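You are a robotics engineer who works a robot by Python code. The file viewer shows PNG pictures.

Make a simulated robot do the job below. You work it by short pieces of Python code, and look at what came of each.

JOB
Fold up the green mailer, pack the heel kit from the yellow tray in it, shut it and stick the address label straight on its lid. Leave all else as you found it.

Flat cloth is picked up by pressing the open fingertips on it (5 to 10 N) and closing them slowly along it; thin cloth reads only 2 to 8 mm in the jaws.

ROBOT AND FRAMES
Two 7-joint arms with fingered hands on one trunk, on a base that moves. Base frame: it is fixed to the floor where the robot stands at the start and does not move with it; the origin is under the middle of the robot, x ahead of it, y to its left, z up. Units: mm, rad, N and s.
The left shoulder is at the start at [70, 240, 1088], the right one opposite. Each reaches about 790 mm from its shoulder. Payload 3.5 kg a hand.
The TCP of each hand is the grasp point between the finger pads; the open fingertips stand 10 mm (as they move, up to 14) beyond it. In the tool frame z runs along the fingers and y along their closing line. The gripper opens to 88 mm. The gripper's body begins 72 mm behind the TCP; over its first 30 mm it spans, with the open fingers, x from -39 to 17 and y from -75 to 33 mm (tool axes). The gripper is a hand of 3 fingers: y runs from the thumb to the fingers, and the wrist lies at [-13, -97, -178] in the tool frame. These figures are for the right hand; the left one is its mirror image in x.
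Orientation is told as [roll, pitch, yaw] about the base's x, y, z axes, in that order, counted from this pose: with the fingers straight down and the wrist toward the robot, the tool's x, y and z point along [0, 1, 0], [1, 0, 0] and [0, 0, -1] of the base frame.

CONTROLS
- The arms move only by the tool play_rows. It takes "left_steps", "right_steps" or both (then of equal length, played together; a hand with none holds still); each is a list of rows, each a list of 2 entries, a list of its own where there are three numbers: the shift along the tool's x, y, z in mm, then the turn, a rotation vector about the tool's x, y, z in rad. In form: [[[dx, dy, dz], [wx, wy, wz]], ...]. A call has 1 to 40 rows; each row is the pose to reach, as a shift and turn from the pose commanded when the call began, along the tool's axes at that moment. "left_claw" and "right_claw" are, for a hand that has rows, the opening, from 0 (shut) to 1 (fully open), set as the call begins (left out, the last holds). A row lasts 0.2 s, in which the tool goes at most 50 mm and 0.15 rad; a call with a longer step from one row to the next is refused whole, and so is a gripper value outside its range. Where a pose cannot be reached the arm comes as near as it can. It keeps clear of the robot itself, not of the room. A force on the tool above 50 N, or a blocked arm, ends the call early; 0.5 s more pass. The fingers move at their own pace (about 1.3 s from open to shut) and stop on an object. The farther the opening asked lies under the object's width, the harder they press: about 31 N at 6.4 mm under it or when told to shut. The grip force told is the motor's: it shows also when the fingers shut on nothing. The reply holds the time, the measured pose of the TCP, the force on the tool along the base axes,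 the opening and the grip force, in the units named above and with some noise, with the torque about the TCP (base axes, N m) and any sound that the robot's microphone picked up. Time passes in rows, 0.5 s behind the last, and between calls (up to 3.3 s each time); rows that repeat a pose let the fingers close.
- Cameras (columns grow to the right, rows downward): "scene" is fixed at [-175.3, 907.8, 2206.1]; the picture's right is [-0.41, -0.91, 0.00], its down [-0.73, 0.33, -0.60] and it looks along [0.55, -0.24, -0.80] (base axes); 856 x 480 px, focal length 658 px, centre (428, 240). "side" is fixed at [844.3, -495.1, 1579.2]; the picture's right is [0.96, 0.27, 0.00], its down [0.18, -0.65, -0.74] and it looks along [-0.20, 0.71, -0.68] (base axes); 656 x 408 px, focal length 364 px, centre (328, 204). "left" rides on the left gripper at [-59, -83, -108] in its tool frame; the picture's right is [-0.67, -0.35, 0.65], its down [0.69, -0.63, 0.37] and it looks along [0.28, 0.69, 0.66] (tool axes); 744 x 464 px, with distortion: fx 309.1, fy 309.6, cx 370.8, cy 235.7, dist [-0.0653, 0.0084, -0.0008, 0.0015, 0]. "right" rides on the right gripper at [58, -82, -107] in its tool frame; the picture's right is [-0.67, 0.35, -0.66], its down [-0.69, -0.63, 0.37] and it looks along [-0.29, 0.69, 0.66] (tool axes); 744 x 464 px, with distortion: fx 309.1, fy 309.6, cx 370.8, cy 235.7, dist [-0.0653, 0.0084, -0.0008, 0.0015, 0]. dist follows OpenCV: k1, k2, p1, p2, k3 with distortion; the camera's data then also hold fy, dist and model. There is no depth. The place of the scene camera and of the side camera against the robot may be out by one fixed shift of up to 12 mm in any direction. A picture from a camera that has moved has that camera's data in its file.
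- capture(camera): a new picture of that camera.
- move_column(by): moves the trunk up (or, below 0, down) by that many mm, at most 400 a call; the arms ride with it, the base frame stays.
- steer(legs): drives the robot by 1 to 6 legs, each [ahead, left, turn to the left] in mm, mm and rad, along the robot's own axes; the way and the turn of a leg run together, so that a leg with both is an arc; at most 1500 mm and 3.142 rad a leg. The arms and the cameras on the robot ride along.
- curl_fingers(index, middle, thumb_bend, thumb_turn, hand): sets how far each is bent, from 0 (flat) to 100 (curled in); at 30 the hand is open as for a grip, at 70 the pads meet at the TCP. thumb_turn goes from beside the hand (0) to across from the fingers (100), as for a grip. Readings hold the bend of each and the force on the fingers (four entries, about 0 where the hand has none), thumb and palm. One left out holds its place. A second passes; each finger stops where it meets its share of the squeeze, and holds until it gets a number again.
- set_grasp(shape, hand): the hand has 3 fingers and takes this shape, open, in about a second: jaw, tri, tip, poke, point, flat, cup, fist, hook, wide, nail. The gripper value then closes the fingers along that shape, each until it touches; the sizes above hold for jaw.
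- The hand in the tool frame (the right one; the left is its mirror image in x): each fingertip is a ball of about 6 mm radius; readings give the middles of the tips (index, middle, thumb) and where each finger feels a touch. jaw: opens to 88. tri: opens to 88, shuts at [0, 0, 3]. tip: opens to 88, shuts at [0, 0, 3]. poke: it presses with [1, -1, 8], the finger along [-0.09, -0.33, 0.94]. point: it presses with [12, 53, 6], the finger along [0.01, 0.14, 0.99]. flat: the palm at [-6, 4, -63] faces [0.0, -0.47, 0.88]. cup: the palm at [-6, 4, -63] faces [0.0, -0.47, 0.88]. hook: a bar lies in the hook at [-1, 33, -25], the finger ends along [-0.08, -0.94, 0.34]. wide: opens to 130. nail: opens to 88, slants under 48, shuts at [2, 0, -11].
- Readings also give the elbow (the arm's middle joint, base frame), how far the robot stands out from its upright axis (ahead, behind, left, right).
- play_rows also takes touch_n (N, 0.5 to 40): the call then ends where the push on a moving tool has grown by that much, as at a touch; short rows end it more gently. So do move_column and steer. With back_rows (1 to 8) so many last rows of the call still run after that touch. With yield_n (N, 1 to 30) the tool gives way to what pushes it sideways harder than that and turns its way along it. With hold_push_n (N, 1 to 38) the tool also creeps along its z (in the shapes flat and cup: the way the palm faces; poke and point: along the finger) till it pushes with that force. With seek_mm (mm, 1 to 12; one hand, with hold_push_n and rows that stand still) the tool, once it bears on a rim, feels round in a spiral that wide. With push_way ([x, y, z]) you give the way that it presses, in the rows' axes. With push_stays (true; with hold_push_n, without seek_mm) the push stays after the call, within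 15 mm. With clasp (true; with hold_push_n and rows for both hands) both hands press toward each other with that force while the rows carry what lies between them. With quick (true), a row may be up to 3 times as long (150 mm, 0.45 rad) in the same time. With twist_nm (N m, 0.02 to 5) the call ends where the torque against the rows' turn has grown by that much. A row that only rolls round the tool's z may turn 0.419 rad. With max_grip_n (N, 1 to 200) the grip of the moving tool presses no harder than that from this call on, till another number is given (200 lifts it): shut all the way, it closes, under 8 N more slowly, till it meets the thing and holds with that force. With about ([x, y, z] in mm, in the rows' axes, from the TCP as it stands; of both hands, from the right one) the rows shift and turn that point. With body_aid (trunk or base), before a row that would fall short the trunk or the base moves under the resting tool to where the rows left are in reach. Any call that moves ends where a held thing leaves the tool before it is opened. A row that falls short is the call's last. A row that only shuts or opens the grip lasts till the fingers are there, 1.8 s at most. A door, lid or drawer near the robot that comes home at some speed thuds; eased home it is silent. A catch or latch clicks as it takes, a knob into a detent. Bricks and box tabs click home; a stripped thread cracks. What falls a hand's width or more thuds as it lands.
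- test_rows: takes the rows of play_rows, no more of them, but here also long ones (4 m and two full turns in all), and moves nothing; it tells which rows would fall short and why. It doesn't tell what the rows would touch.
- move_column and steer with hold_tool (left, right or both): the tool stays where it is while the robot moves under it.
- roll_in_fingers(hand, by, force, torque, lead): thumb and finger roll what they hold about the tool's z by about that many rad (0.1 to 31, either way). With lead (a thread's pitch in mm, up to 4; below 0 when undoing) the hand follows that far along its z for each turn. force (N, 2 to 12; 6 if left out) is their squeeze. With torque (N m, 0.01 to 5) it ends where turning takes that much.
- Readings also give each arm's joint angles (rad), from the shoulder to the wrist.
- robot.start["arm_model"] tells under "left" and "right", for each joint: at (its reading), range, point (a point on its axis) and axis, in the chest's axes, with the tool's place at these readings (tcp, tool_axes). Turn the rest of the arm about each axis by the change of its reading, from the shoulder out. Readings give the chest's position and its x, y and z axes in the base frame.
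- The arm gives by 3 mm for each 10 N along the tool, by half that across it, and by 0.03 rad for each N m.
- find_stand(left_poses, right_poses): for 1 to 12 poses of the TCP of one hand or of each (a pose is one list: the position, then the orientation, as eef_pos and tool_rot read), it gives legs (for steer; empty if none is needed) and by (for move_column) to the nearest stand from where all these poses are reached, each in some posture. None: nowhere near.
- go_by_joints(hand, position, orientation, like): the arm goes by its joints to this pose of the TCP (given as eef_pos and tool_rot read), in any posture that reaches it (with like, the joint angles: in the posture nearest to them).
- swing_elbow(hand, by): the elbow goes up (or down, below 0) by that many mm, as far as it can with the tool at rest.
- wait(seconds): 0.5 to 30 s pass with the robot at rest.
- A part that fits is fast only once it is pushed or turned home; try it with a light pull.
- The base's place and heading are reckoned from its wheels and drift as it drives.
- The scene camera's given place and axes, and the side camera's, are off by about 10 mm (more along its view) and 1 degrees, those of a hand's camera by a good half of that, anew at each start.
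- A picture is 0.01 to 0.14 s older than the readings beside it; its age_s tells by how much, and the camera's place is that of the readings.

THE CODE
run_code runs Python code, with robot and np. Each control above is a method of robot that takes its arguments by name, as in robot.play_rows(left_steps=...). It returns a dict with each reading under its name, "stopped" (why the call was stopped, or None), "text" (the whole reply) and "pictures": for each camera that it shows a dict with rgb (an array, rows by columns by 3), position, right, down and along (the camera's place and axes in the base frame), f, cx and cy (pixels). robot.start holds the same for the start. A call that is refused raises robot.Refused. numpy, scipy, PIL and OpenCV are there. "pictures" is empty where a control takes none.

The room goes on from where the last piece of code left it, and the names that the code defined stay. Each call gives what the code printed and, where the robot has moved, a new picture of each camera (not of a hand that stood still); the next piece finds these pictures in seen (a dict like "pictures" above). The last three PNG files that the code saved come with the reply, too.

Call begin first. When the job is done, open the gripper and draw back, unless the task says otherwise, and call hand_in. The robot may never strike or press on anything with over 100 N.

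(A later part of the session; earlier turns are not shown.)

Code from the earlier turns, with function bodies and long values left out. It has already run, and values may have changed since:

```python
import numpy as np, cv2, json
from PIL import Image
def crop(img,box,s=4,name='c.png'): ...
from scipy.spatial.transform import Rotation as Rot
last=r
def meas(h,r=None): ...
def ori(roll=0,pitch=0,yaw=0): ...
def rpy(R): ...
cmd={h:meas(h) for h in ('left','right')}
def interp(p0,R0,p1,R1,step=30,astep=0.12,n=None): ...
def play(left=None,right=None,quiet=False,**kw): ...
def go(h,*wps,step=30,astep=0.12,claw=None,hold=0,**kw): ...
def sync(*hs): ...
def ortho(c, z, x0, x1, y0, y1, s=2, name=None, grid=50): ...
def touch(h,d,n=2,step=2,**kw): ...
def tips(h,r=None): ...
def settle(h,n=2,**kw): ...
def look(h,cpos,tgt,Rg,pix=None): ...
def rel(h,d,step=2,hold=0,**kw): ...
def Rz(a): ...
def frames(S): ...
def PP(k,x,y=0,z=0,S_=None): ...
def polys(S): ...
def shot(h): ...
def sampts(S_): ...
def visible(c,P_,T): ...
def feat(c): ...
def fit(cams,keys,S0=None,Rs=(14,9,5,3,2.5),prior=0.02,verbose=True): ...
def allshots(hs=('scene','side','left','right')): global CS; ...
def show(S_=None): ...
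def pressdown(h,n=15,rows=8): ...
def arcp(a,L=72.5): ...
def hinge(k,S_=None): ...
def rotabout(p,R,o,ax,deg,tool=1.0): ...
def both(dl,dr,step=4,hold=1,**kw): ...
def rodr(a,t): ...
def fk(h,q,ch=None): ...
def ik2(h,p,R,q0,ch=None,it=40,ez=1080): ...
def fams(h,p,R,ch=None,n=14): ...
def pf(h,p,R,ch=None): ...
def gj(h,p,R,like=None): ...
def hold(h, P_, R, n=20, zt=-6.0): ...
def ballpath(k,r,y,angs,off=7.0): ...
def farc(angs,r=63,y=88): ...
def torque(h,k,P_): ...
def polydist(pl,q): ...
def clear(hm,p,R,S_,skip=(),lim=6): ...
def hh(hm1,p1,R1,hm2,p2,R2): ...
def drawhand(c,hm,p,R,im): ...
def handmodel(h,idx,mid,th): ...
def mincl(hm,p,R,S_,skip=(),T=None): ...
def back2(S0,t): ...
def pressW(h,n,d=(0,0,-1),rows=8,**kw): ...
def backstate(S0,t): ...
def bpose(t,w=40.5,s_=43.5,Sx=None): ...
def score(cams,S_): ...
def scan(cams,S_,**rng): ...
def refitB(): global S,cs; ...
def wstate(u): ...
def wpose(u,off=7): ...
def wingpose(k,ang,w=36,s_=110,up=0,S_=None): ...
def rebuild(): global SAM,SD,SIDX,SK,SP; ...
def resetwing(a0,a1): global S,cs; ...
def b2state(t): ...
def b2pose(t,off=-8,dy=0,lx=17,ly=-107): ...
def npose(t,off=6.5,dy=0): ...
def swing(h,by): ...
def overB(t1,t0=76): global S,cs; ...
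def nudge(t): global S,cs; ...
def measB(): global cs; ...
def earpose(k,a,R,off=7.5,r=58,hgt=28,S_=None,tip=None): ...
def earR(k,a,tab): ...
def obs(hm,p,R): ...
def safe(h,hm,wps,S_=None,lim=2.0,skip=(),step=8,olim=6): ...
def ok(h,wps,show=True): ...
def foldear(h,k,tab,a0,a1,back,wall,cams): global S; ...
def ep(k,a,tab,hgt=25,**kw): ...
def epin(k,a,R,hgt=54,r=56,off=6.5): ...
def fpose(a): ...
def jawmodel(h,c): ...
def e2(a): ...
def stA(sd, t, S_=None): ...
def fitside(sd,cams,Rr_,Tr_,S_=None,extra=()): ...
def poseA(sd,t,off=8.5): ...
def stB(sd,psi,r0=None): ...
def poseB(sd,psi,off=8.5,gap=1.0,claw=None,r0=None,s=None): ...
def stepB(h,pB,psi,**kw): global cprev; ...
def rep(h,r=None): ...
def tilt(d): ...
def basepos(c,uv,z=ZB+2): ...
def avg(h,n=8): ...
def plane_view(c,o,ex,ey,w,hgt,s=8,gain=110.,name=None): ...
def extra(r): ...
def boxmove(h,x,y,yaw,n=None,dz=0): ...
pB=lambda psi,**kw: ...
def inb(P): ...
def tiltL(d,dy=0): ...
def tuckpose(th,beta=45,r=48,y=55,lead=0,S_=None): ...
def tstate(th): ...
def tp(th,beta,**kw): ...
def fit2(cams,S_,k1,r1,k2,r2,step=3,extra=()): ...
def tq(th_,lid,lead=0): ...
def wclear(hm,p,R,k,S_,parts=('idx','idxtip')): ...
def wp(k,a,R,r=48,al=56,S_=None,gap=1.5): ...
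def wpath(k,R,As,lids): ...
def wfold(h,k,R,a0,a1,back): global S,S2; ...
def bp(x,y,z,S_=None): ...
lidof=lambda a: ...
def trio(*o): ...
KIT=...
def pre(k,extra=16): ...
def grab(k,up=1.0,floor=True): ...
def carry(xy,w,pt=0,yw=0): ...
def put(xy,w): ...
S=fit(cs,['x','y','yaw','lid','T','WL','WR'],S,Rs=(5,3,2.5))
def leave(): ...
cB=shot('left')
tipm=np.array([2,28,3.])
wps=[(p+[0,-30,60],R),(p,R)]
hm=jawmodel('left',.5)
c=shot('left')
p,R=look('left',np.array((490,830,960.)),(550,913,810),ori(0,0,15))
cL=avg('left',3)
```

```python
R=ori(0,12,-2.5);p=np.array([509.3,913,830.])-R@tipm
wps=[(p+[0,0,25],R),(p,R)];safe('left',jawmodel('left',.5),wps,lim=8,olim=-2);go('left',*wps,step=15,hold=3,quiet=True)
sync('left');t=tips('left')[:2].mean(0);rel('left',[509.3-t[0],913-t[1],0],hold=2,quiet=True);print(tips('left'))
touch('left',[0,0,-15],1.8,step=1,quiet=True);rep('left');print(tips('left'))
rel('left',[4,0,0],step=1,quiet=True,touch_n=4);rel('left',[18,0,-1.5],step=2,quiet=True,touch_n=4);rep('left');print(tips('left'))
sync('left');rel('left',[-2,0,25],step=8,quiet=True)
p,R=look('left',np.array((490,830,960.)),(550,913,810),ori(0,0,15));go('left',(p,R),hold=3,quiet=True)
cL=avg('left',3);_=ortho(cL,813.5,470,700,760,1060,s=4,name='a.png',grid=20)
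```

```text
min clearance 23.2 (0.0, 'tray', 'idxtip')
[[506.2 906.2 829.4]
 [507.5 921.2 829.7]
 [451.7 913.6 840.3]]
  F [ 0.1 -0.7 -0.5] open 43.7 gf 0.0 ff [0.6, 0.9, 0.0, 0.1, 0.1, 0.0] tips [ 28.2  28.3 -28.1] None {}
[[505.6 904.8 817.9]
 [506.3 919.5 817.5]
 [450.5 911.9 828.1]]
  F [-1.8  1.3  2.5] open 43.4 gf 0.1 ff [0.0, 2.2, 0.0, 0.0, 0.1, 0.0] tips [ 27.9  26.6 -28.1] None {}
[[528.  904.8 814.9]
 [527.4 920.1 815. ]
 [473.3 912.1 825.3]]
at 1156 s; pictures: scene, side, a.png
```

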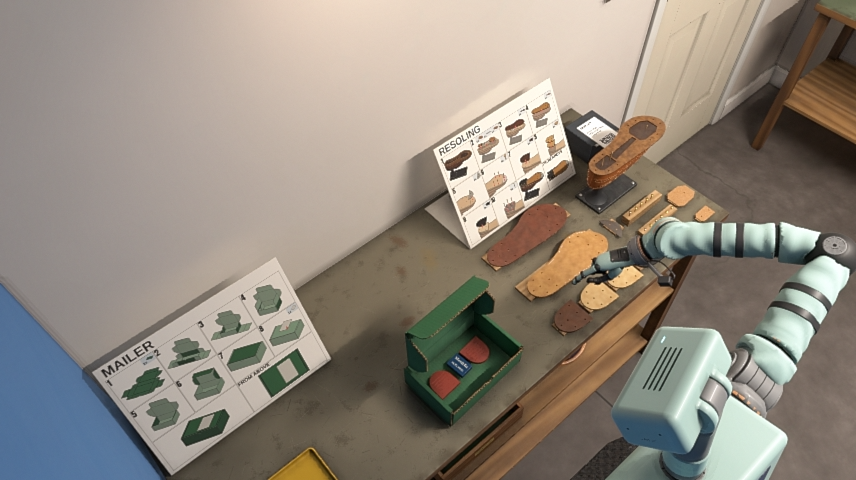

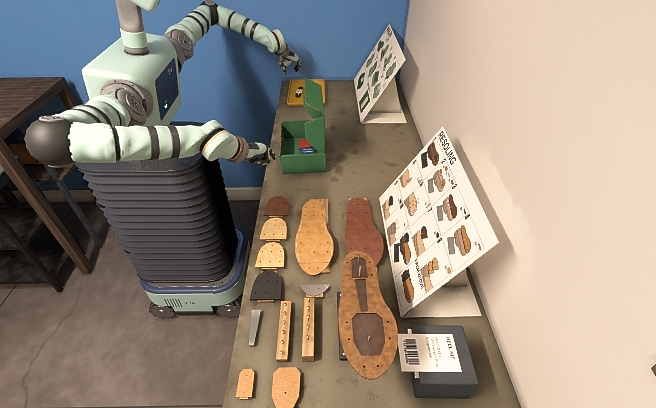

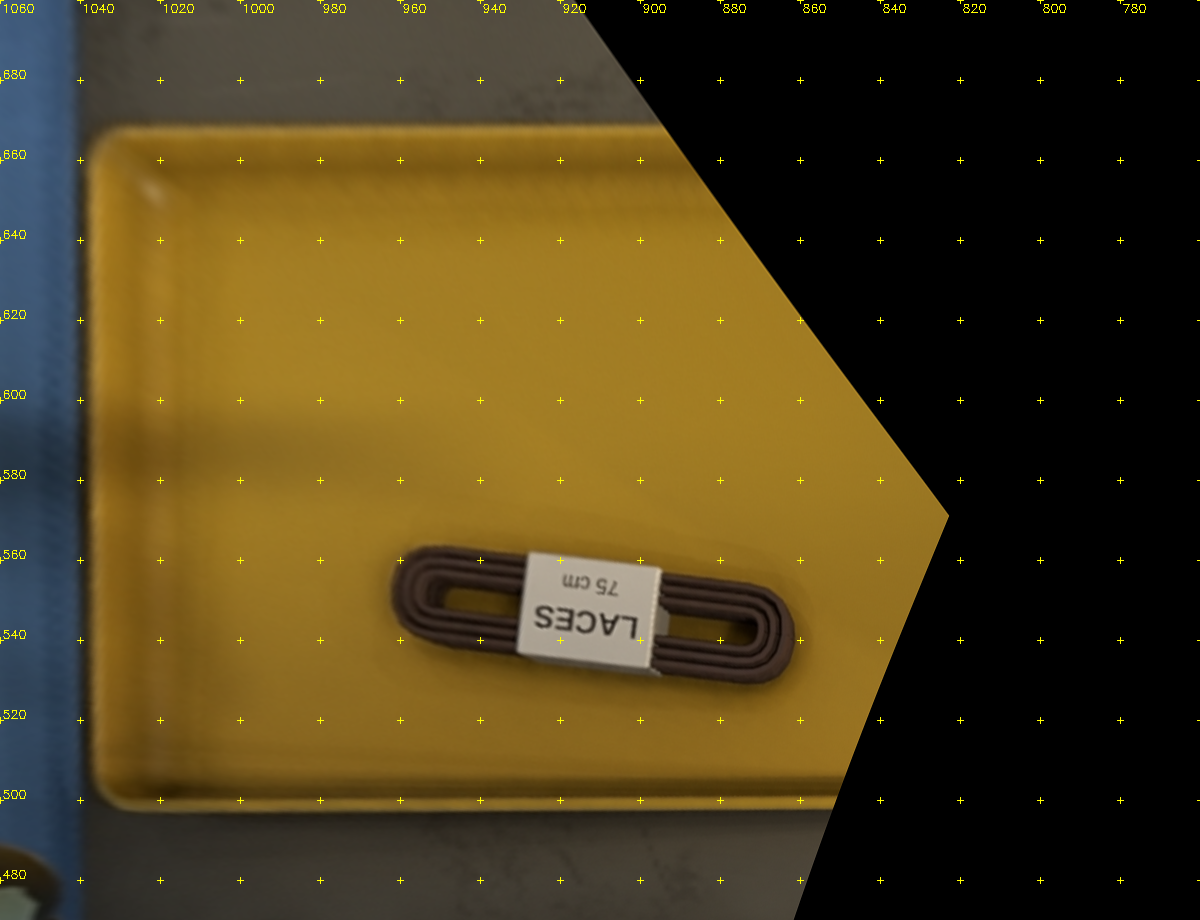

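```python
KIT['laces']=((547.8,912.7),-6.3,26)
pre('laces',extra=18);grab('laces',up=.8)
c=shot('left');crop(c['rgb'],(180,100,620,440),3,'a.png')
for x,pt in((-38,12),(-40,16),(-42,20),(-40,20)):
    R=ori(0,pt,S['yaw']);hm=jawmodel('left',33/88);p=bp(x,0,14);d={}
    for dz in(0,20,40,60,90):
        for kk,v in clear(hm,p+[0,0,dz],R,S,lim=12).items():
            if 'base' not in kk and 'table' not in kk: d[kk]=min(v,d.get(kk,99))
    print(x,pt,sorted(d.items(),key=lambda t:t[1])[:3],inb(p+R@np.array([0,20,3])))
Tb=frames(S)['base'];im=ortho(cB,812,500,680,290,540,s=4,name='b.png',grid=20)
```

```text
min clearance 32.2 (9.0, 'tray', 'idxtip')
t=1160.0 stopped=None robotB [ 57.5 393.2  -0.1] out [550.0, 263.0, 610.0, 598.0] trunk [-197.0, 258.0]
  left p [547.8 915.4 820.5] rpy [-0.3  0.1 -6.8] F [ 0.1  0.1 -0.2] open 43.3 gf 0.1 ff [0.0, 0.1, 0.0, 0.0, 0.1, 0.0] elb [ 191.6  927.6 1124.7]
  >> left joints allow a turn about the tool's z of: [1.571, 0.0]
[[574.9 906.7 817.7]
 [577.2 922.5 816.7]
 [519.8 918.  816.6]] [0.513, 1.642, -0.77, 1.55, 1.887, -0.548, 0.028]
floor [548.4 915.  814.9] [812.  812.5 812.5] True [0.1, 0.0, 0.0, 0.0, 0.0, 0.0]
  F [ 0.3 -0.8 -1. ] open 17.0 gf 10.0 ff [7.3, 3.6, 0.1, 0.0, 10.9, 0.0] tips [ 15.2  15.  -17.8] None {}
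  F [ 0.4 -0.2  0.5] open 17.0 gf 9.8 ff [7.1, 3.7, 0.0, 0.1, 10.8, 0.0] tips [ 15.2  15.  -17.8] None {}
-38 12 [('th/F', 2.2), ('thtip/F', 2.7), ('thm/F', 5.7)] [-19.1  -0.    6.9]
-40 16 [('th/F', 1.6), ('thtip/F', 2.1), ('thm/F', 7.9)] [-21.6  -0.    5.6]
-42 20 [('th/F', 1.0), ('thtip/F', 1.5), ('thm/F', 9.9)] [-24.2   0.    4.3]
-40 20 [('th/F', 3.0), ('thtip/F', 3.5), ('thm/F', 11.7)] [-22.2  -0.    4.3]
at 1167 s; pictures: scene, left, side, a.png, b.png
```

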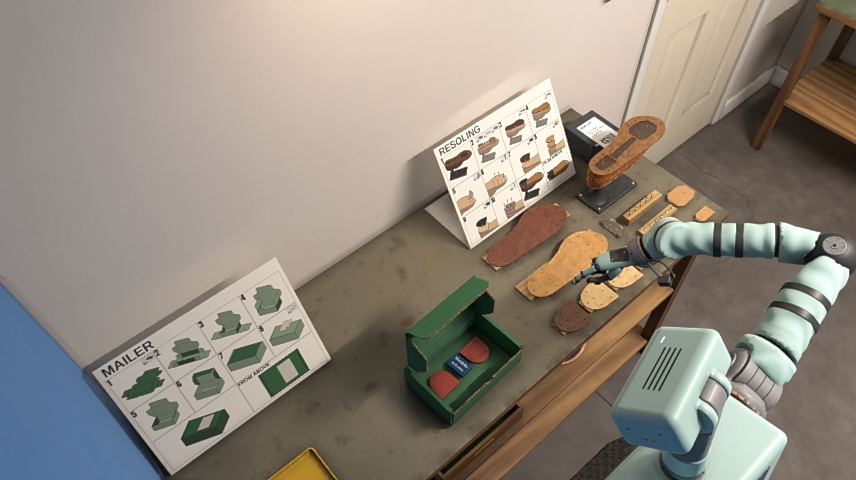

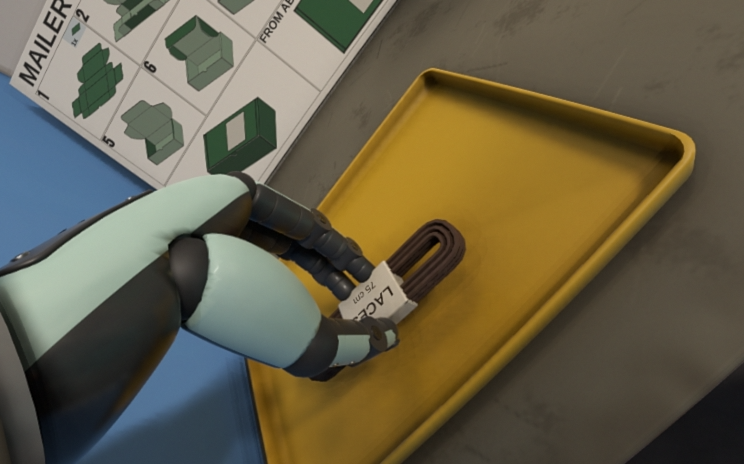

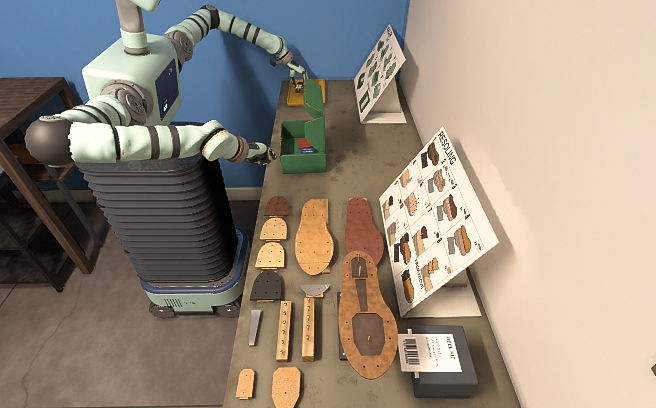

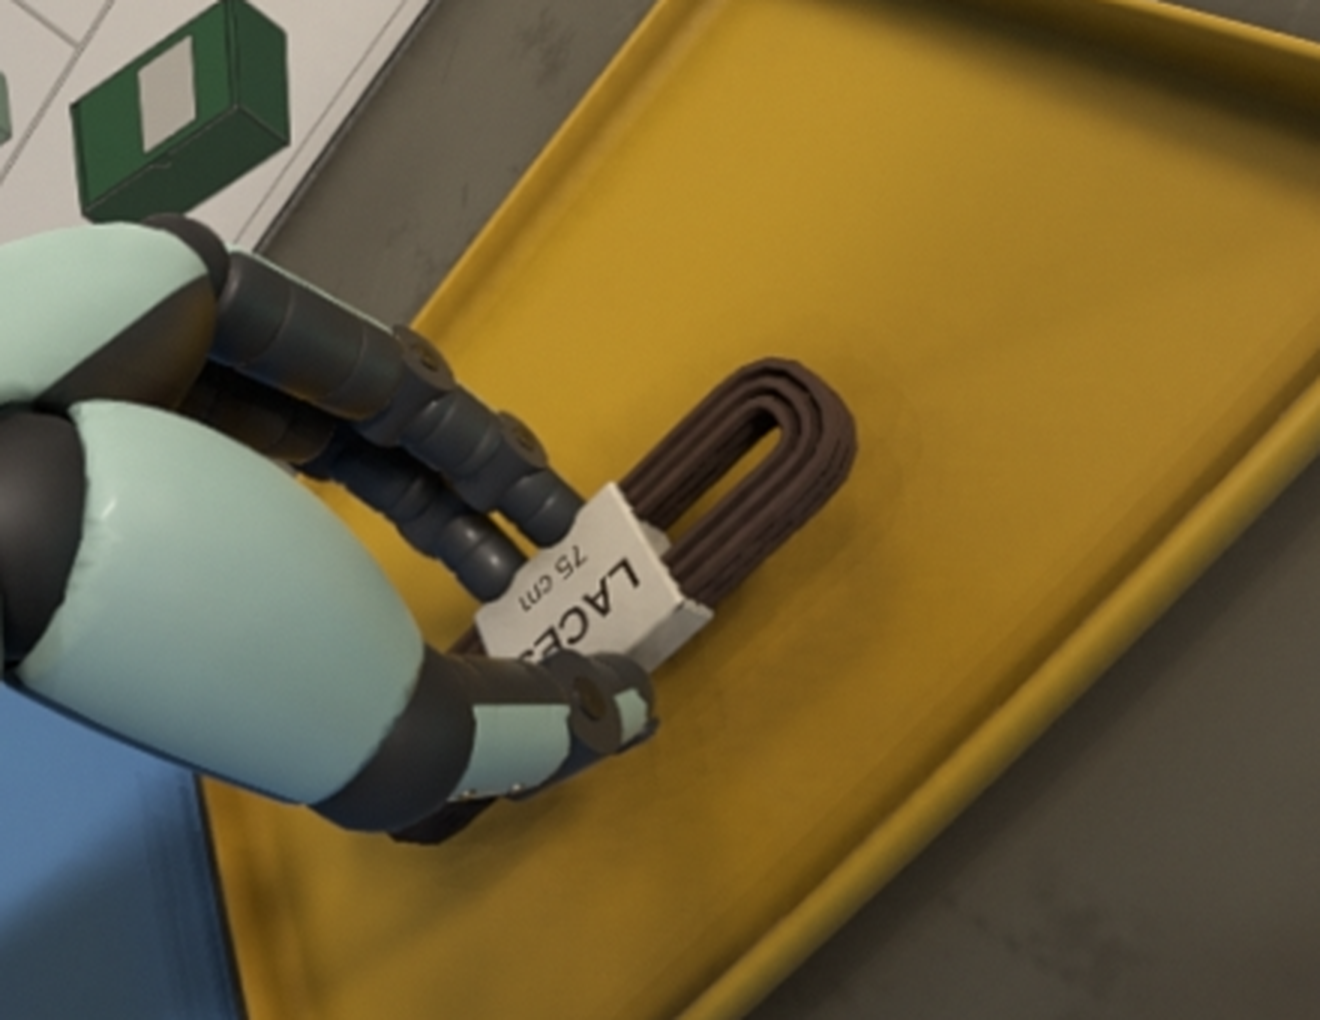

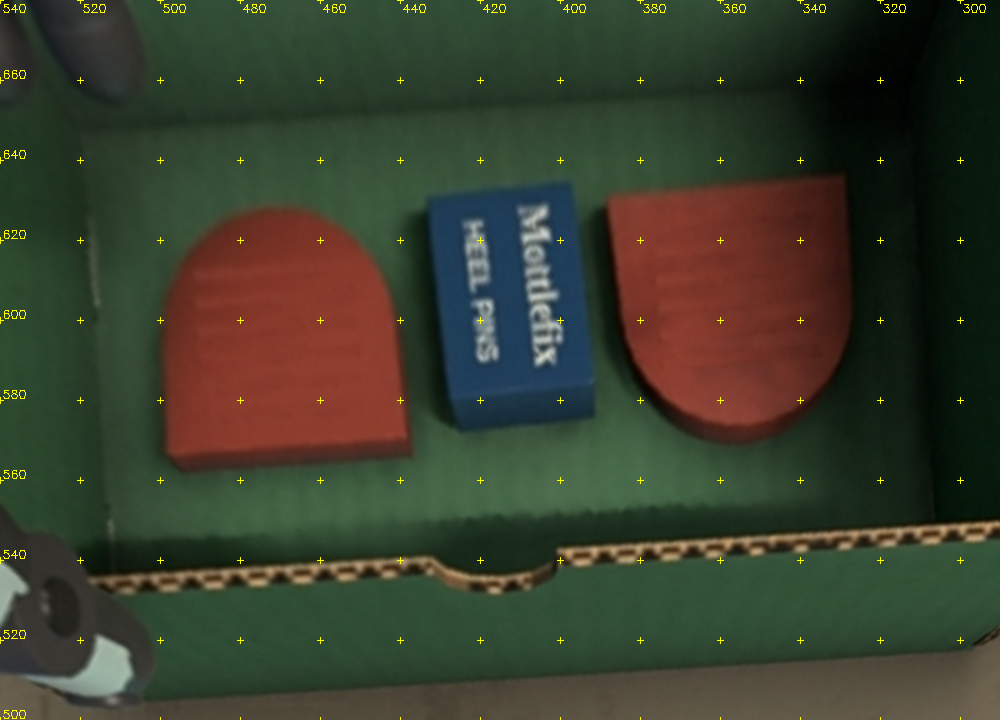

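```python
sync('left');p,R=cmd['left'];R2=ori(0,12,S['yaw']);hm=jawmodel('left',26/88)
wps=[(np.array([p[0]-10,p[1]-20,900.]),R),(np.array([515,640,915.]),ori(0,0,S['yaw'])),(bp(-60,20,112),R2),(bp(-30,2,100),R2),(bp(-31,2,50),R2)]
safe('left',hm,wps,lim=4,olim=4);go('left',*wps,step=22,hold=2,quiet=True);rep('left')
sync('left');go('left',(bp(-37,2,28),R2),step=6,hold=3,quiet=True);print(inb(meas('left')[0]),clear(hm,*meas('left'),S,lim=10))
sync('left');e=bp(-37.5,2,28)-cmd['left'][0];e[2]=0;rel('left',e,hold=2,quiet=True);print(inb(meas('left')[0]))
touch('left',[0,0,-17],1.8,step=1,quiet=True);print('down',inb(meas('left')[0]),last['stopped'] is not None,[inb(t) for t in tips('left')]);rep('left')
c=shot('left');Image.fromarray(c['rgb']).save('a.png')
```

```text
min clearance 13.6 (12.8, 'tray', 'midtip')
  F [-0.1  0.8  0.6] open 16.9 gf 9.9 ff [7.2, 3.5, 0.1, 0.0, 10.7, 0.0] tips [ 15.2  15.  -17.8] None {}
[-37.8   1.6  27.2] {'th/F': 6.5, 'thtip/F': 7.0}
[-37.8   1.6  27.3]
down [-37.1   2.   22.4] True [array([-23. ,  -2.7,  15.5]), array([-23. ,  12. ,  16.4]), array([-55. ,   1.9,  23.7])]
  F [-0.1 -0.6 -1. ] open 16.9 gf 10.0 ff [7.1, 3.9, 0.1, 0.0, 11.0, 0.0] tips [ 15.2  15.  -17.8] stopped in row 7 (left hand): the force on the tool changed by as much as was asked; the commanded pose now lies on the row's line, as far along as the tool got {}
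at 1178 s; pictures: scene, left, side, a.png
```

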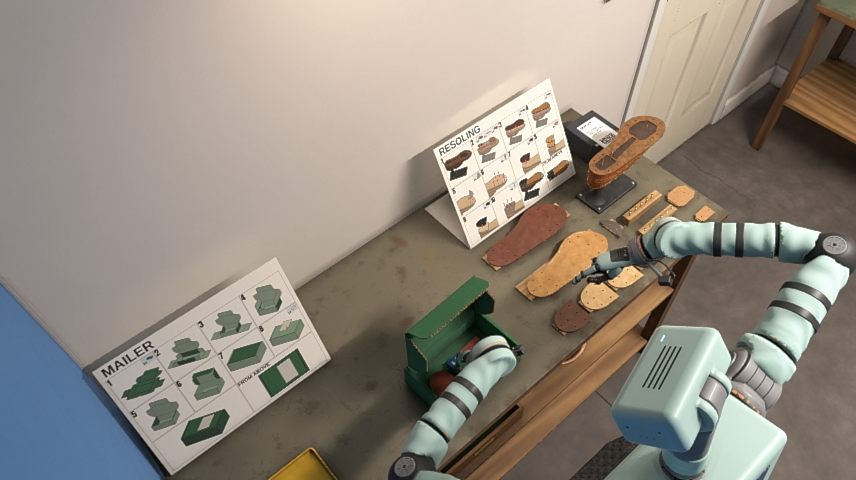

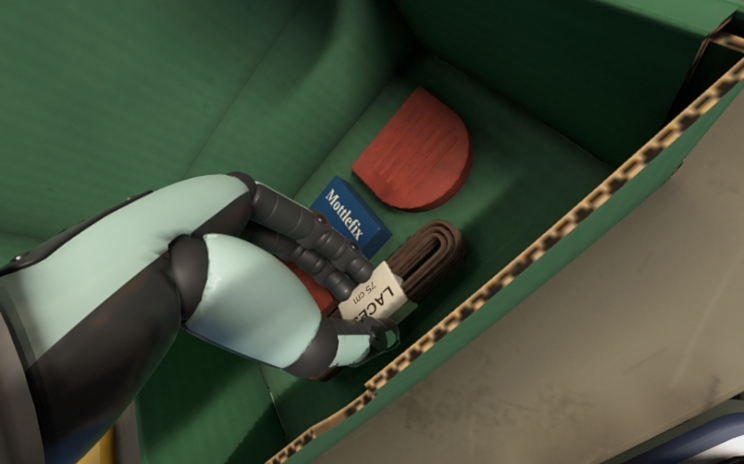

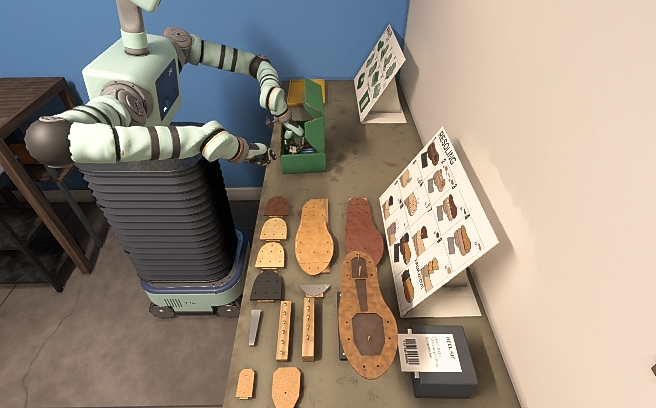

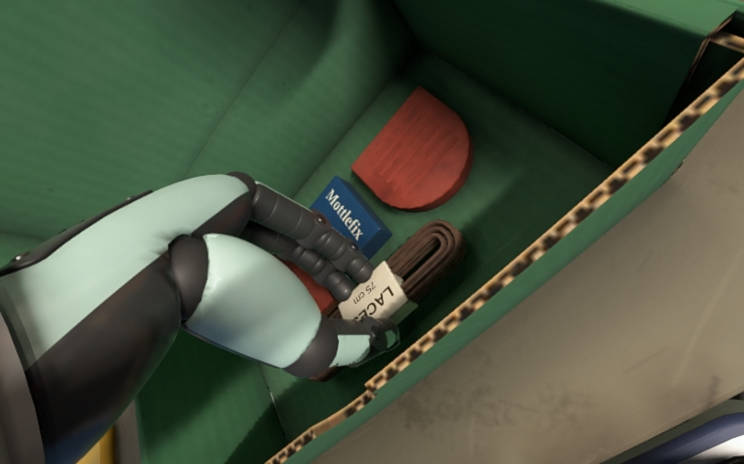

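```python
touch('left',[0,0,-10],2.6,step=1,quiet=True);print('down',inb(meas('left')[0]),last['stopped'] is not None,[inb(t) for t in tips('left')]);rep('left')
z=inb(meas('left')[0])[2]
if z<17:
    sync('left');settle('left',5,left_claw=28/88);rep('left')
    sync('left');p,R=cmd['left'];hm=jawmodel('left',28/88)
    wps=[(p+[1,0,18],R),(bp(-29,2,60),R),(bp(-29,2,102),R),(bp(-68,20,118),ori(0,0,S['yaw']))]
    safe('left',hm,wps,lim=2,skip=('idxtip','midtip','thtip'));go('left',wps[0],step=5,quiet=True);go('left',*wps[1:],step=18,hold=2,quiet=True)
    cs=allshots();S=fit(cs,['x','y','yaw','lid','T','WL','WR'],S,Rs=(5,3,2.5));show(S)
```

```text
down [-36.7   1.8  22.4] True [array([-23.7,  -2.8,  16.2]), array([-23. ,  10.9,  15.2]), array([-54.7,   3.2,  23.1])]
  F [-0.2 -0.9  2. ] open 17.4 gf 9.9 ff [7.6, 5.3, 0.0, 0.0, 11.5, 0.0] tips [ 14.   14.9 -17.7] stopped in row 3 (left hand): the force on the tool changed by as much as was asked; the commanded pose now lies on the row's line, as far along as the tool got {}
at 1179 s; pictures: scene, side
```

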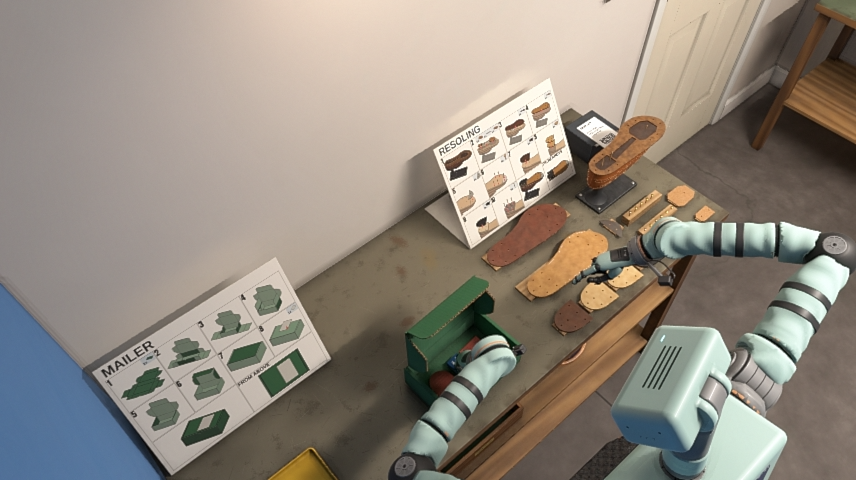

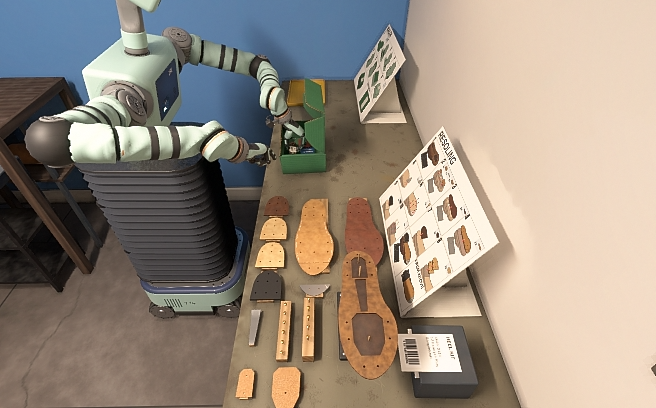

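```python
sync('left');rel('left',[-2,0,1.0],hold=1,quiet=True)
settle('left',5,left_claw=27/88);rep('left')
sync('left');p,R=cmd['left'];hm=jawmodel('left',27/88)
wps=[(p+[1,0,18],R),(bp(-29,2,60),R),(bp(-29,2,102),R),(bp(-68,20,118),ori(0,0,S['yaw']))]
safe('left',hm,wps,lim=1);go('left',wps[0],step=5,quiet=True);rep('left');go('left',*wps[1:],step=18,hold=2,quiet=True)
cs=allshots();S=fit(cs,['x','y','yaw','lid','T','WL','WR'],S,Rs=(5,3,2.5));show(S)
```

```text
F [-0.5  0.1  0.6] open 25.3 gf 0.0 ff [0.1, 0.8, 0.0, 0.0, 0.0, 0.0] tips [ 18.4  20.3 -23.8] None {}
min clearance 5.7 (206.9, 'soles', 'cam')
  F [-0.9 -0.5 -0.1] open 24.5 gf 0.1 ff [0.0, 0.0, 0.2, 0.1, 0.0, 0.1] tips [ 19.3  20.3 -20.4] None {}
fit {'x': 590.6, 'y': 412.5, 'yaw': 4.2, 'lid': 2.4, 'T': 61.6, 'WL': 92.8, 'WR': 92.7} med 0.38 n 1654 {'lid': 190, 'T': 189, 'WL': 89, 'WR': 134}
at 1186 s; pictures: scene, left, side, a.png, b.png, c.png
```

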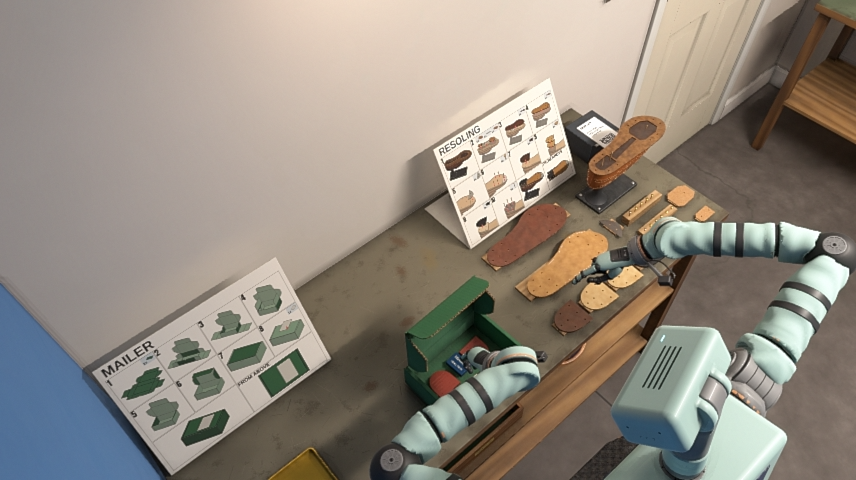

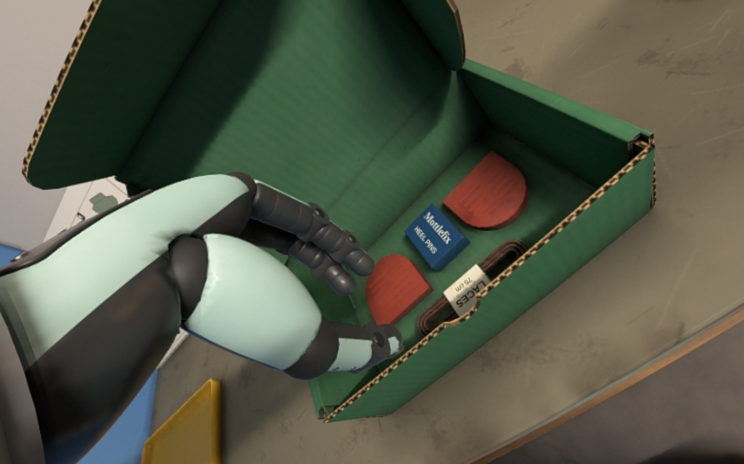

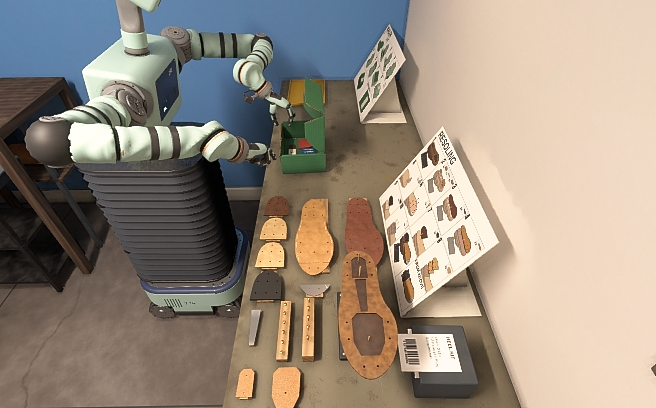

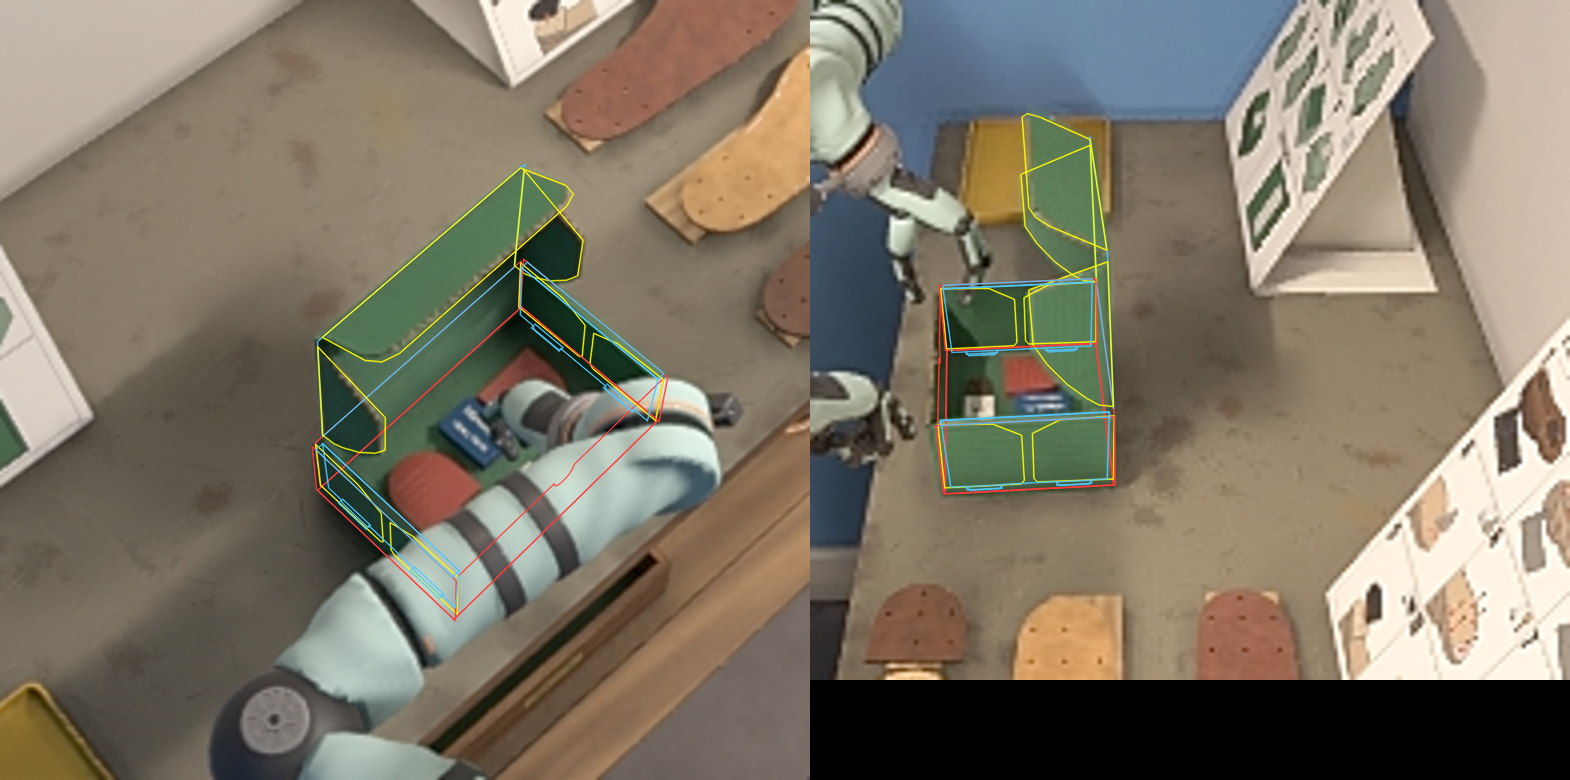

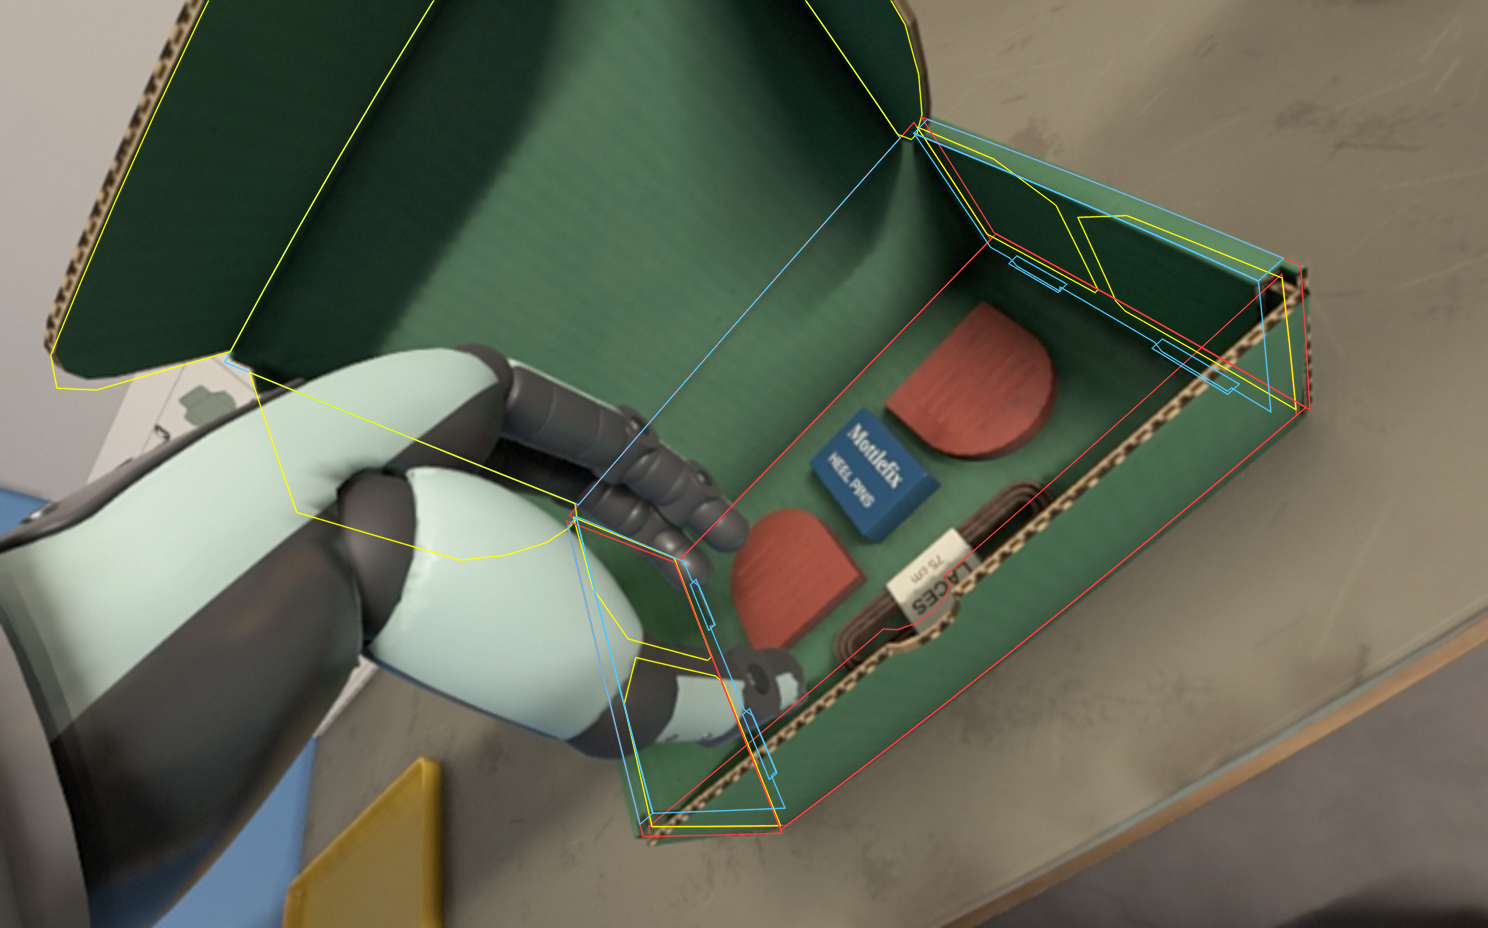

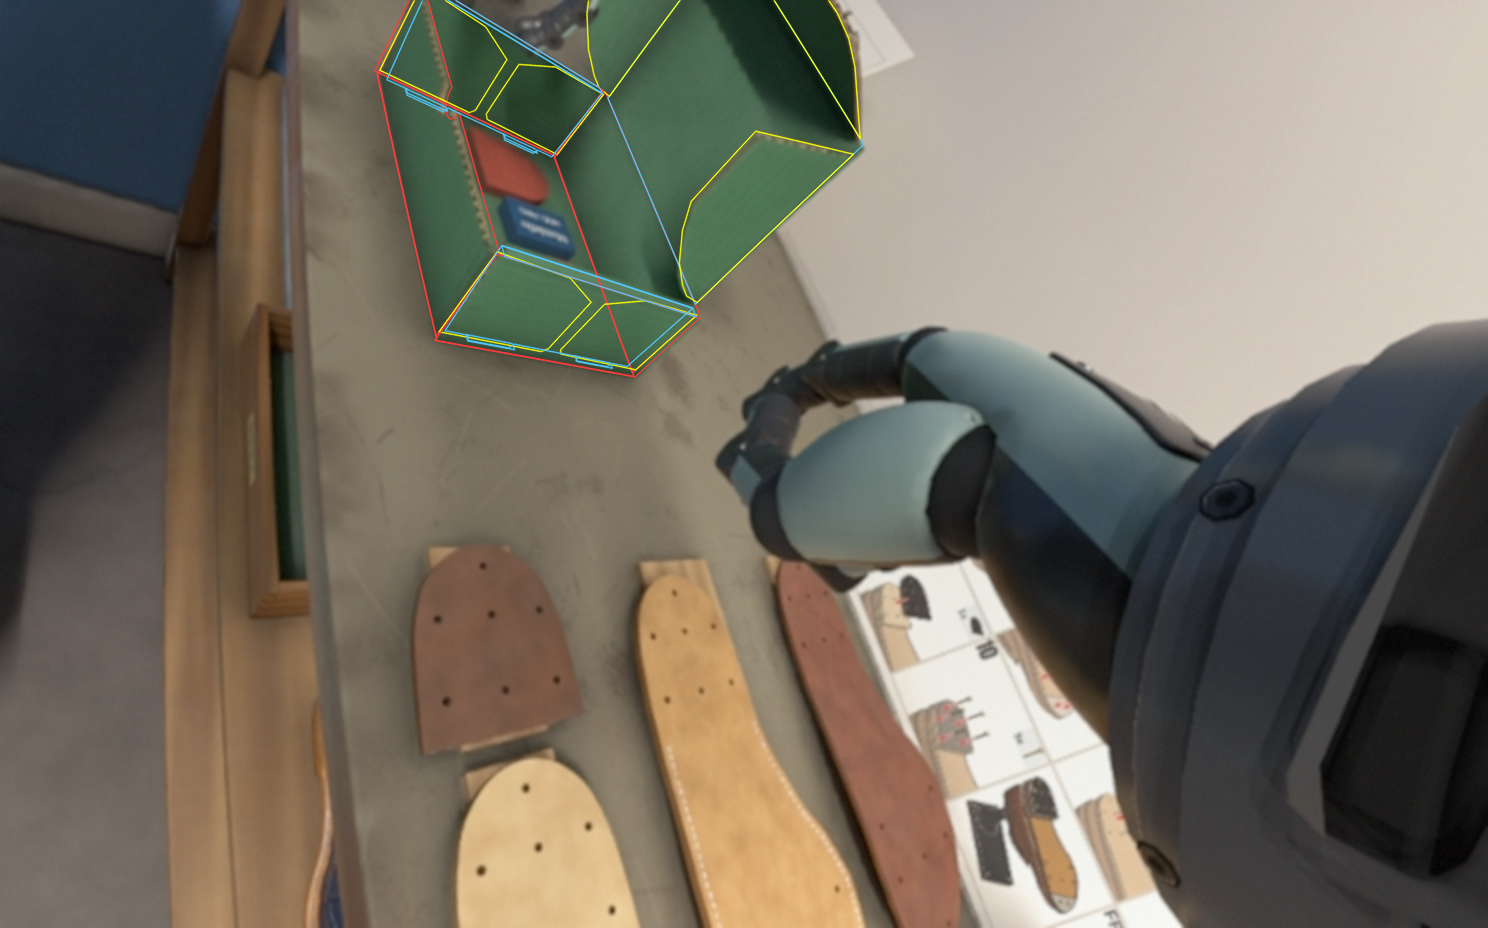

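```python
CLW=0.9;hmC=jawmodel('right',CLW)
def partc(hm,p,R,S_,k,parts): return wclear(hm,p,R,k,S_,parts)
FG=('idx','idxtip','mid','midtip');TH=('th','thtip','thm')
def tipc(hm,n): P_,nm=hm;return P_[nm==n][-1,:3]
print(tipc(hmC,'idxtip'),tipc(hmC,'midtip'),tipc(hmC,'thtip'))
def lidpose(lid,pt,df,y0=0,yw=0,hm=None,gap=1.5,T=None):
    hm=hm or hmC;S_=dict(S,lid=lid,T=T or S['T']);R=ori(0,pt,S['yaw']+yw);tp_=(tipc(hm,'idxtip')+tipc(hm,'midtip'))/2
    for off in np.arange(30,5,-.25):
        p=PP('lid',146.5-df,y0,-off,S_)-R@tp_
        if partc(hm,p,R,S_,'lid',FG)<=gap: break
    return p,R
for lid,pt,df in[(2,20,12),(2,30,18),(2,35,22),(15,15,20),(30,5,25),(45,-5,30),(55,-5,35),(62,-10,40)]:
    p,R=lidpose(lid,pt,df);S_=dict(S,lid=lid)
    d={k:v for k,v in clear(hmC,p,R,S_,lim=14).items() if not(k.split('/')[0] in FG and k.endswith('lid'))}
    q=fams('right',p,R,n=6);print(lid,pt,df,inb(p),d,[(np.round(x[0],1).tolist(),round(x[1],2)) for x in q[:2]])
print(last['right_joint angles'])
```

```text
[ 4.5 45.1  2.4] [-9.  45.1  2.4] [  0.  -45.7   1.7]
2 20 12 [ 40.5   2.2 225.8] {'midtip/T': 7.2, 'thtip/T': 3.6, 'idx/T': 7.9, 'th/T': 2.4, 'mid/T': 7.9, 'idxtip/T': 7.2} [([1.9, 0.4, -1.2, 1.1, 2.0, -1.9, 1.6], np.float64(0.82)), ([2.1, 0.5, -1.7, 1.1, -1.7, 1.5, -2.6], np.float64(0.37))]
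2 30 18 [ 44.3   2.2 226.7] {'midtip/T': 11.9, 'thtip/T': -0.6, 'idx/T': 11.7, 'th/T': 1.9, 'mid/T': 11.7, 'idxtip/T': 11.9} [([1.9, 0.3, -1.1, 0.8, 2.1, -2.1, 1.5], np.float64(0.69)), ([2.1, 0.3, -1.7, 0.8, -1.7, 1.8, -2.9], np.float64(0.05))]
2 35 22 [ 46.7   2.2 225.9] {'th/T': 4.3, 'thtip/T': -3.0} [([1.9, 0.2, -0.9, 0.5, 2.1, -2.2, 1.4], np.float64(0.42)), ([2.2, 0.1, -2.5, 0.5, -2.9, -1.8, 1.0], np.float64(0.01))]
15 15 20 [ 10.6   2.2 212.4] {'midtip/T': 13.0, 'thtip/T': -1.5, 'idx/T': 11.9, 'th/T': -1.7, 'mid/T': 11.9, 'idxtip/T': 13.0} [([1.9, 0.6, -1.4, 1.4, 2.0, -1.7, 1.7], np.float64(0.88)), ([2.1, 0.6, -1.7, 1.4, -1.8, 1.4, -2.4], np.float64(0.64))]
30 5 25 [-20.3   2.2 190.4] {'th/T': -1.4, 'thtip/T': -4.5} [([1.9, 0.7, -1.5, 1.7, 1.7, -1.6, 2.0], np.float64(0.79)), ([2.2, 0.6, -1.8, 1.7, -2.1, 1.3, -2.0], np.float64(0.78))]
45 -5 30 [-44.1   2.2 162. ] {'th/T': 1.6, 'thtip/T': -5.5} [([1.8, 0.7, -1.5, 2.0, 1.5, -1.7, 2.3], np.float64(0.56)), ([2.2, 0.6, -1.9, 2.0, -2.4, 1.3, -1.6], np.float64(0.48))]
55 -5 35 [-54.6   2.2 144.7] {'th/T': 11.6, 'thtip/T': -1.6} [([1.8, 0.6, -1.5, 2.0, 1.5, -1.8, 2.3], np.float64(0.52)), ([2.2, 0.6, -1.9, 2.0, -2.4, 1.3, -1.5], np.float64(0.43))]
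62 -10 40 [-58.1   2.2 127.5] {'th/T': 9.9, 'thtip/T': -3.1} [([1.7, 0.6, -1.4, 2.0, 1.3, -1.9, 2.4], np.float64(0.47)), ([2.2, 0.5, -2.0, 2.0, -2.6, 1.3, -1.3], np.float64(0.28))]
[0.634, 1.925, -0.597, 2.164, 2.278, -0.562, -0.323]
at 1186 s; pictures: none, as the robot has not moved
```

```python
hmO=jawmodel('right',1.0)
def rimpose(x=0,yy=116,roll=-35,claw=.7,S_=None):
    hm=jawmodel('left',claw);a=tipc(hm,'idxtip');b=tipc(hm,'thtip');d=(a-b)/np.linalg.norm(a-b)
    R0=ori(roll,0,0);w=R0@d;ax=np.cross(w,[1,0,0]);R1=Rot.from_rotvec(ax/np.linalg.norm(ax)*np.arccos(w[0])).as_matrix()@R0
    R=Rz((S_ or S)['yaw'])@R1
    return bp(x,yy,75+6.5,S_)-R@((a+b)/2),R,hm
pH,RHo,hmH=rimpose();print(pH,rpy(RHo));pf('left',pH,RHo)
for lid in(2,30,60,75,90):print(lid,clear(hmH,pH,RHo,dict(S,lid=lid,T=62 if lid<70 else 92),lim=7))
for lid,pt,df in[(2,12,15),(2,18,15),(15,12,15),(30,8,15),(45,5,15),(60,0,18),(70,0,22),(80,0,25)]:
    p,R=lidpose(lid,pt,df,hm=hmO,yw=8);S_=dict(S,lid=lid)
    d={k:v for k,v in clear(hmO,p,R,S_,lim=14).items() if not(k.split('/')[0] in FG)}
    print(lid,pt,df,inb(p),d,hh(hmO,p,R,hmH,pH,RHo))
```

```text
[582.  531.4 884.3] [-35.    1.6   7.4]
left [582.  531.4 884.3] [-35.    1.6   7.4]
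     [1.07, 1.22, -1.08, 2.06, 0.99, -0.89, 1.94] 0.45 [ 315.6  865.2 1071.5]
     [1.13, 1.24, -1.15, 2.06, -2.62, 0.85, -1.61] 0.24 [ 318.8  864.8 1082.8]
     [2.2, 0.97, -2.57, 2.05, 2.73, 0.52, 0.12] 0.0 [ 379.1  748.8 1269. ]
2 {'thtip/FL': 5.4, 'midtip/BL': 6.6, 'idxtip/BL': 4.7, 'thtip/L': 2.1, 'midtip/L': 2.7, 'idxtip/L': 2.1, 'thtip/Lr': 1.3, 'midtip/Lr': 3.3, 'idxtip/Lr': 1.3, 'thtip/Li': 4.2, 'idxtip/Li': 4.2}
30 {'thtip/FL': 5.4, 'midtip/BL': 6.6, 'idxtip/BL': 4.7, 'idxtip/WL': 4.0, 'thtip/L': 2.1, 'midtip/L': 2.7, 'idxtip/L': 2.1, 'thtip/Lr': 1.3, 'midtip/Lr': 3.3, 'idxtip/Lr': 1.3, 'thtip/Li': 4.2, 'idxtip/Li': 4.2}
60 {'thtip/FL': 5.4, 'midtip/BL': 6.6, 'idxtip/BL': 4.7, 'thtip/WL': 5.1, 'idxtip/WL': 3.2, 'thtip/L': 2.1, 'midtip/L': 2.7, 'idxtip/L': 2.1, 'thtip/Lr': 1.3, 'midtip/Lr': 3.3, 'idxtip/Lr': 1.3, 'thtip/Li': 4.2, 'idxtip/Li': 4.2}
75 {'thtip/FL': 5.4, 'midtip/BL': 6.6, 'idxtip/BL': 4.7, 'idxtip/lid': 3.9, 'thtip/WL': 3.7, 'idxtip/WL': 2.7, 'thtip/L': 2.1, 'midtip/L': 2.7, 'idxtip/L': 2.1, 'thtip/Lr': 1.3, 'midtip/Lr': 3.3, 'idxtip/Lr': 1.3, 'thtip/Li': 4.2, 'idxtip/Li': 4.2}
90 {'thtip/FL': 5.4, 'midtip/BL': 6.6, 'idxtip/BL': 4.7, 'thtip/lid': 4.6, 'idxtip/lid': 5.3, 'thtip/WL': 4.4, 'idxtip/WL': 5.1, 'thtip/L': 2.1, 'midtip/L': 2.7, 'idxtip/L': 2.1, 'thtip/Lr': 1.3, 'midtip/Lr': 3.3, 'idxtip/Lr': 1.3, 'thtip/Li': 4.2, 'idxtip/Li': 4.2}
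2 12 15 [ 35.5  -4.4 217.6] {'thm/T': 11.1, 'th/T': 5.0} (129.0, 'cam', 'cam')
2 18 15 [ 37.   -4.2 222.5] {'thtip/T': 9.4, 'th/T': 5.1} (138.2, 'thtip', 'cam')
15 12 15 [  5.7  -4.4 215.9] {'thtip/T': 6.6, 'th/T': 6.1} (121.0, 'cam', 'cam')
30 8 15 [-28.   -4.5 202.4] {'thtip/T': 9.1} (106.7, 'cam', 'cam')
45 5 15 [-57.7  -4.6 181.4] {} (99.3, 'cam', 'cam')
60 0 18 [-79.   -4.6 150. ] {} (97.4, 'cam', 'cam')
70 0 22 [-86.6  -4.6 129.2] {} (96.5, 'cam', 'cam')
80 0 25 [-91.3  -4.6 108. ] {} (97.0, 'cam', 'cam')
at 1186 s; pictures: none, as the robot has not moved
```

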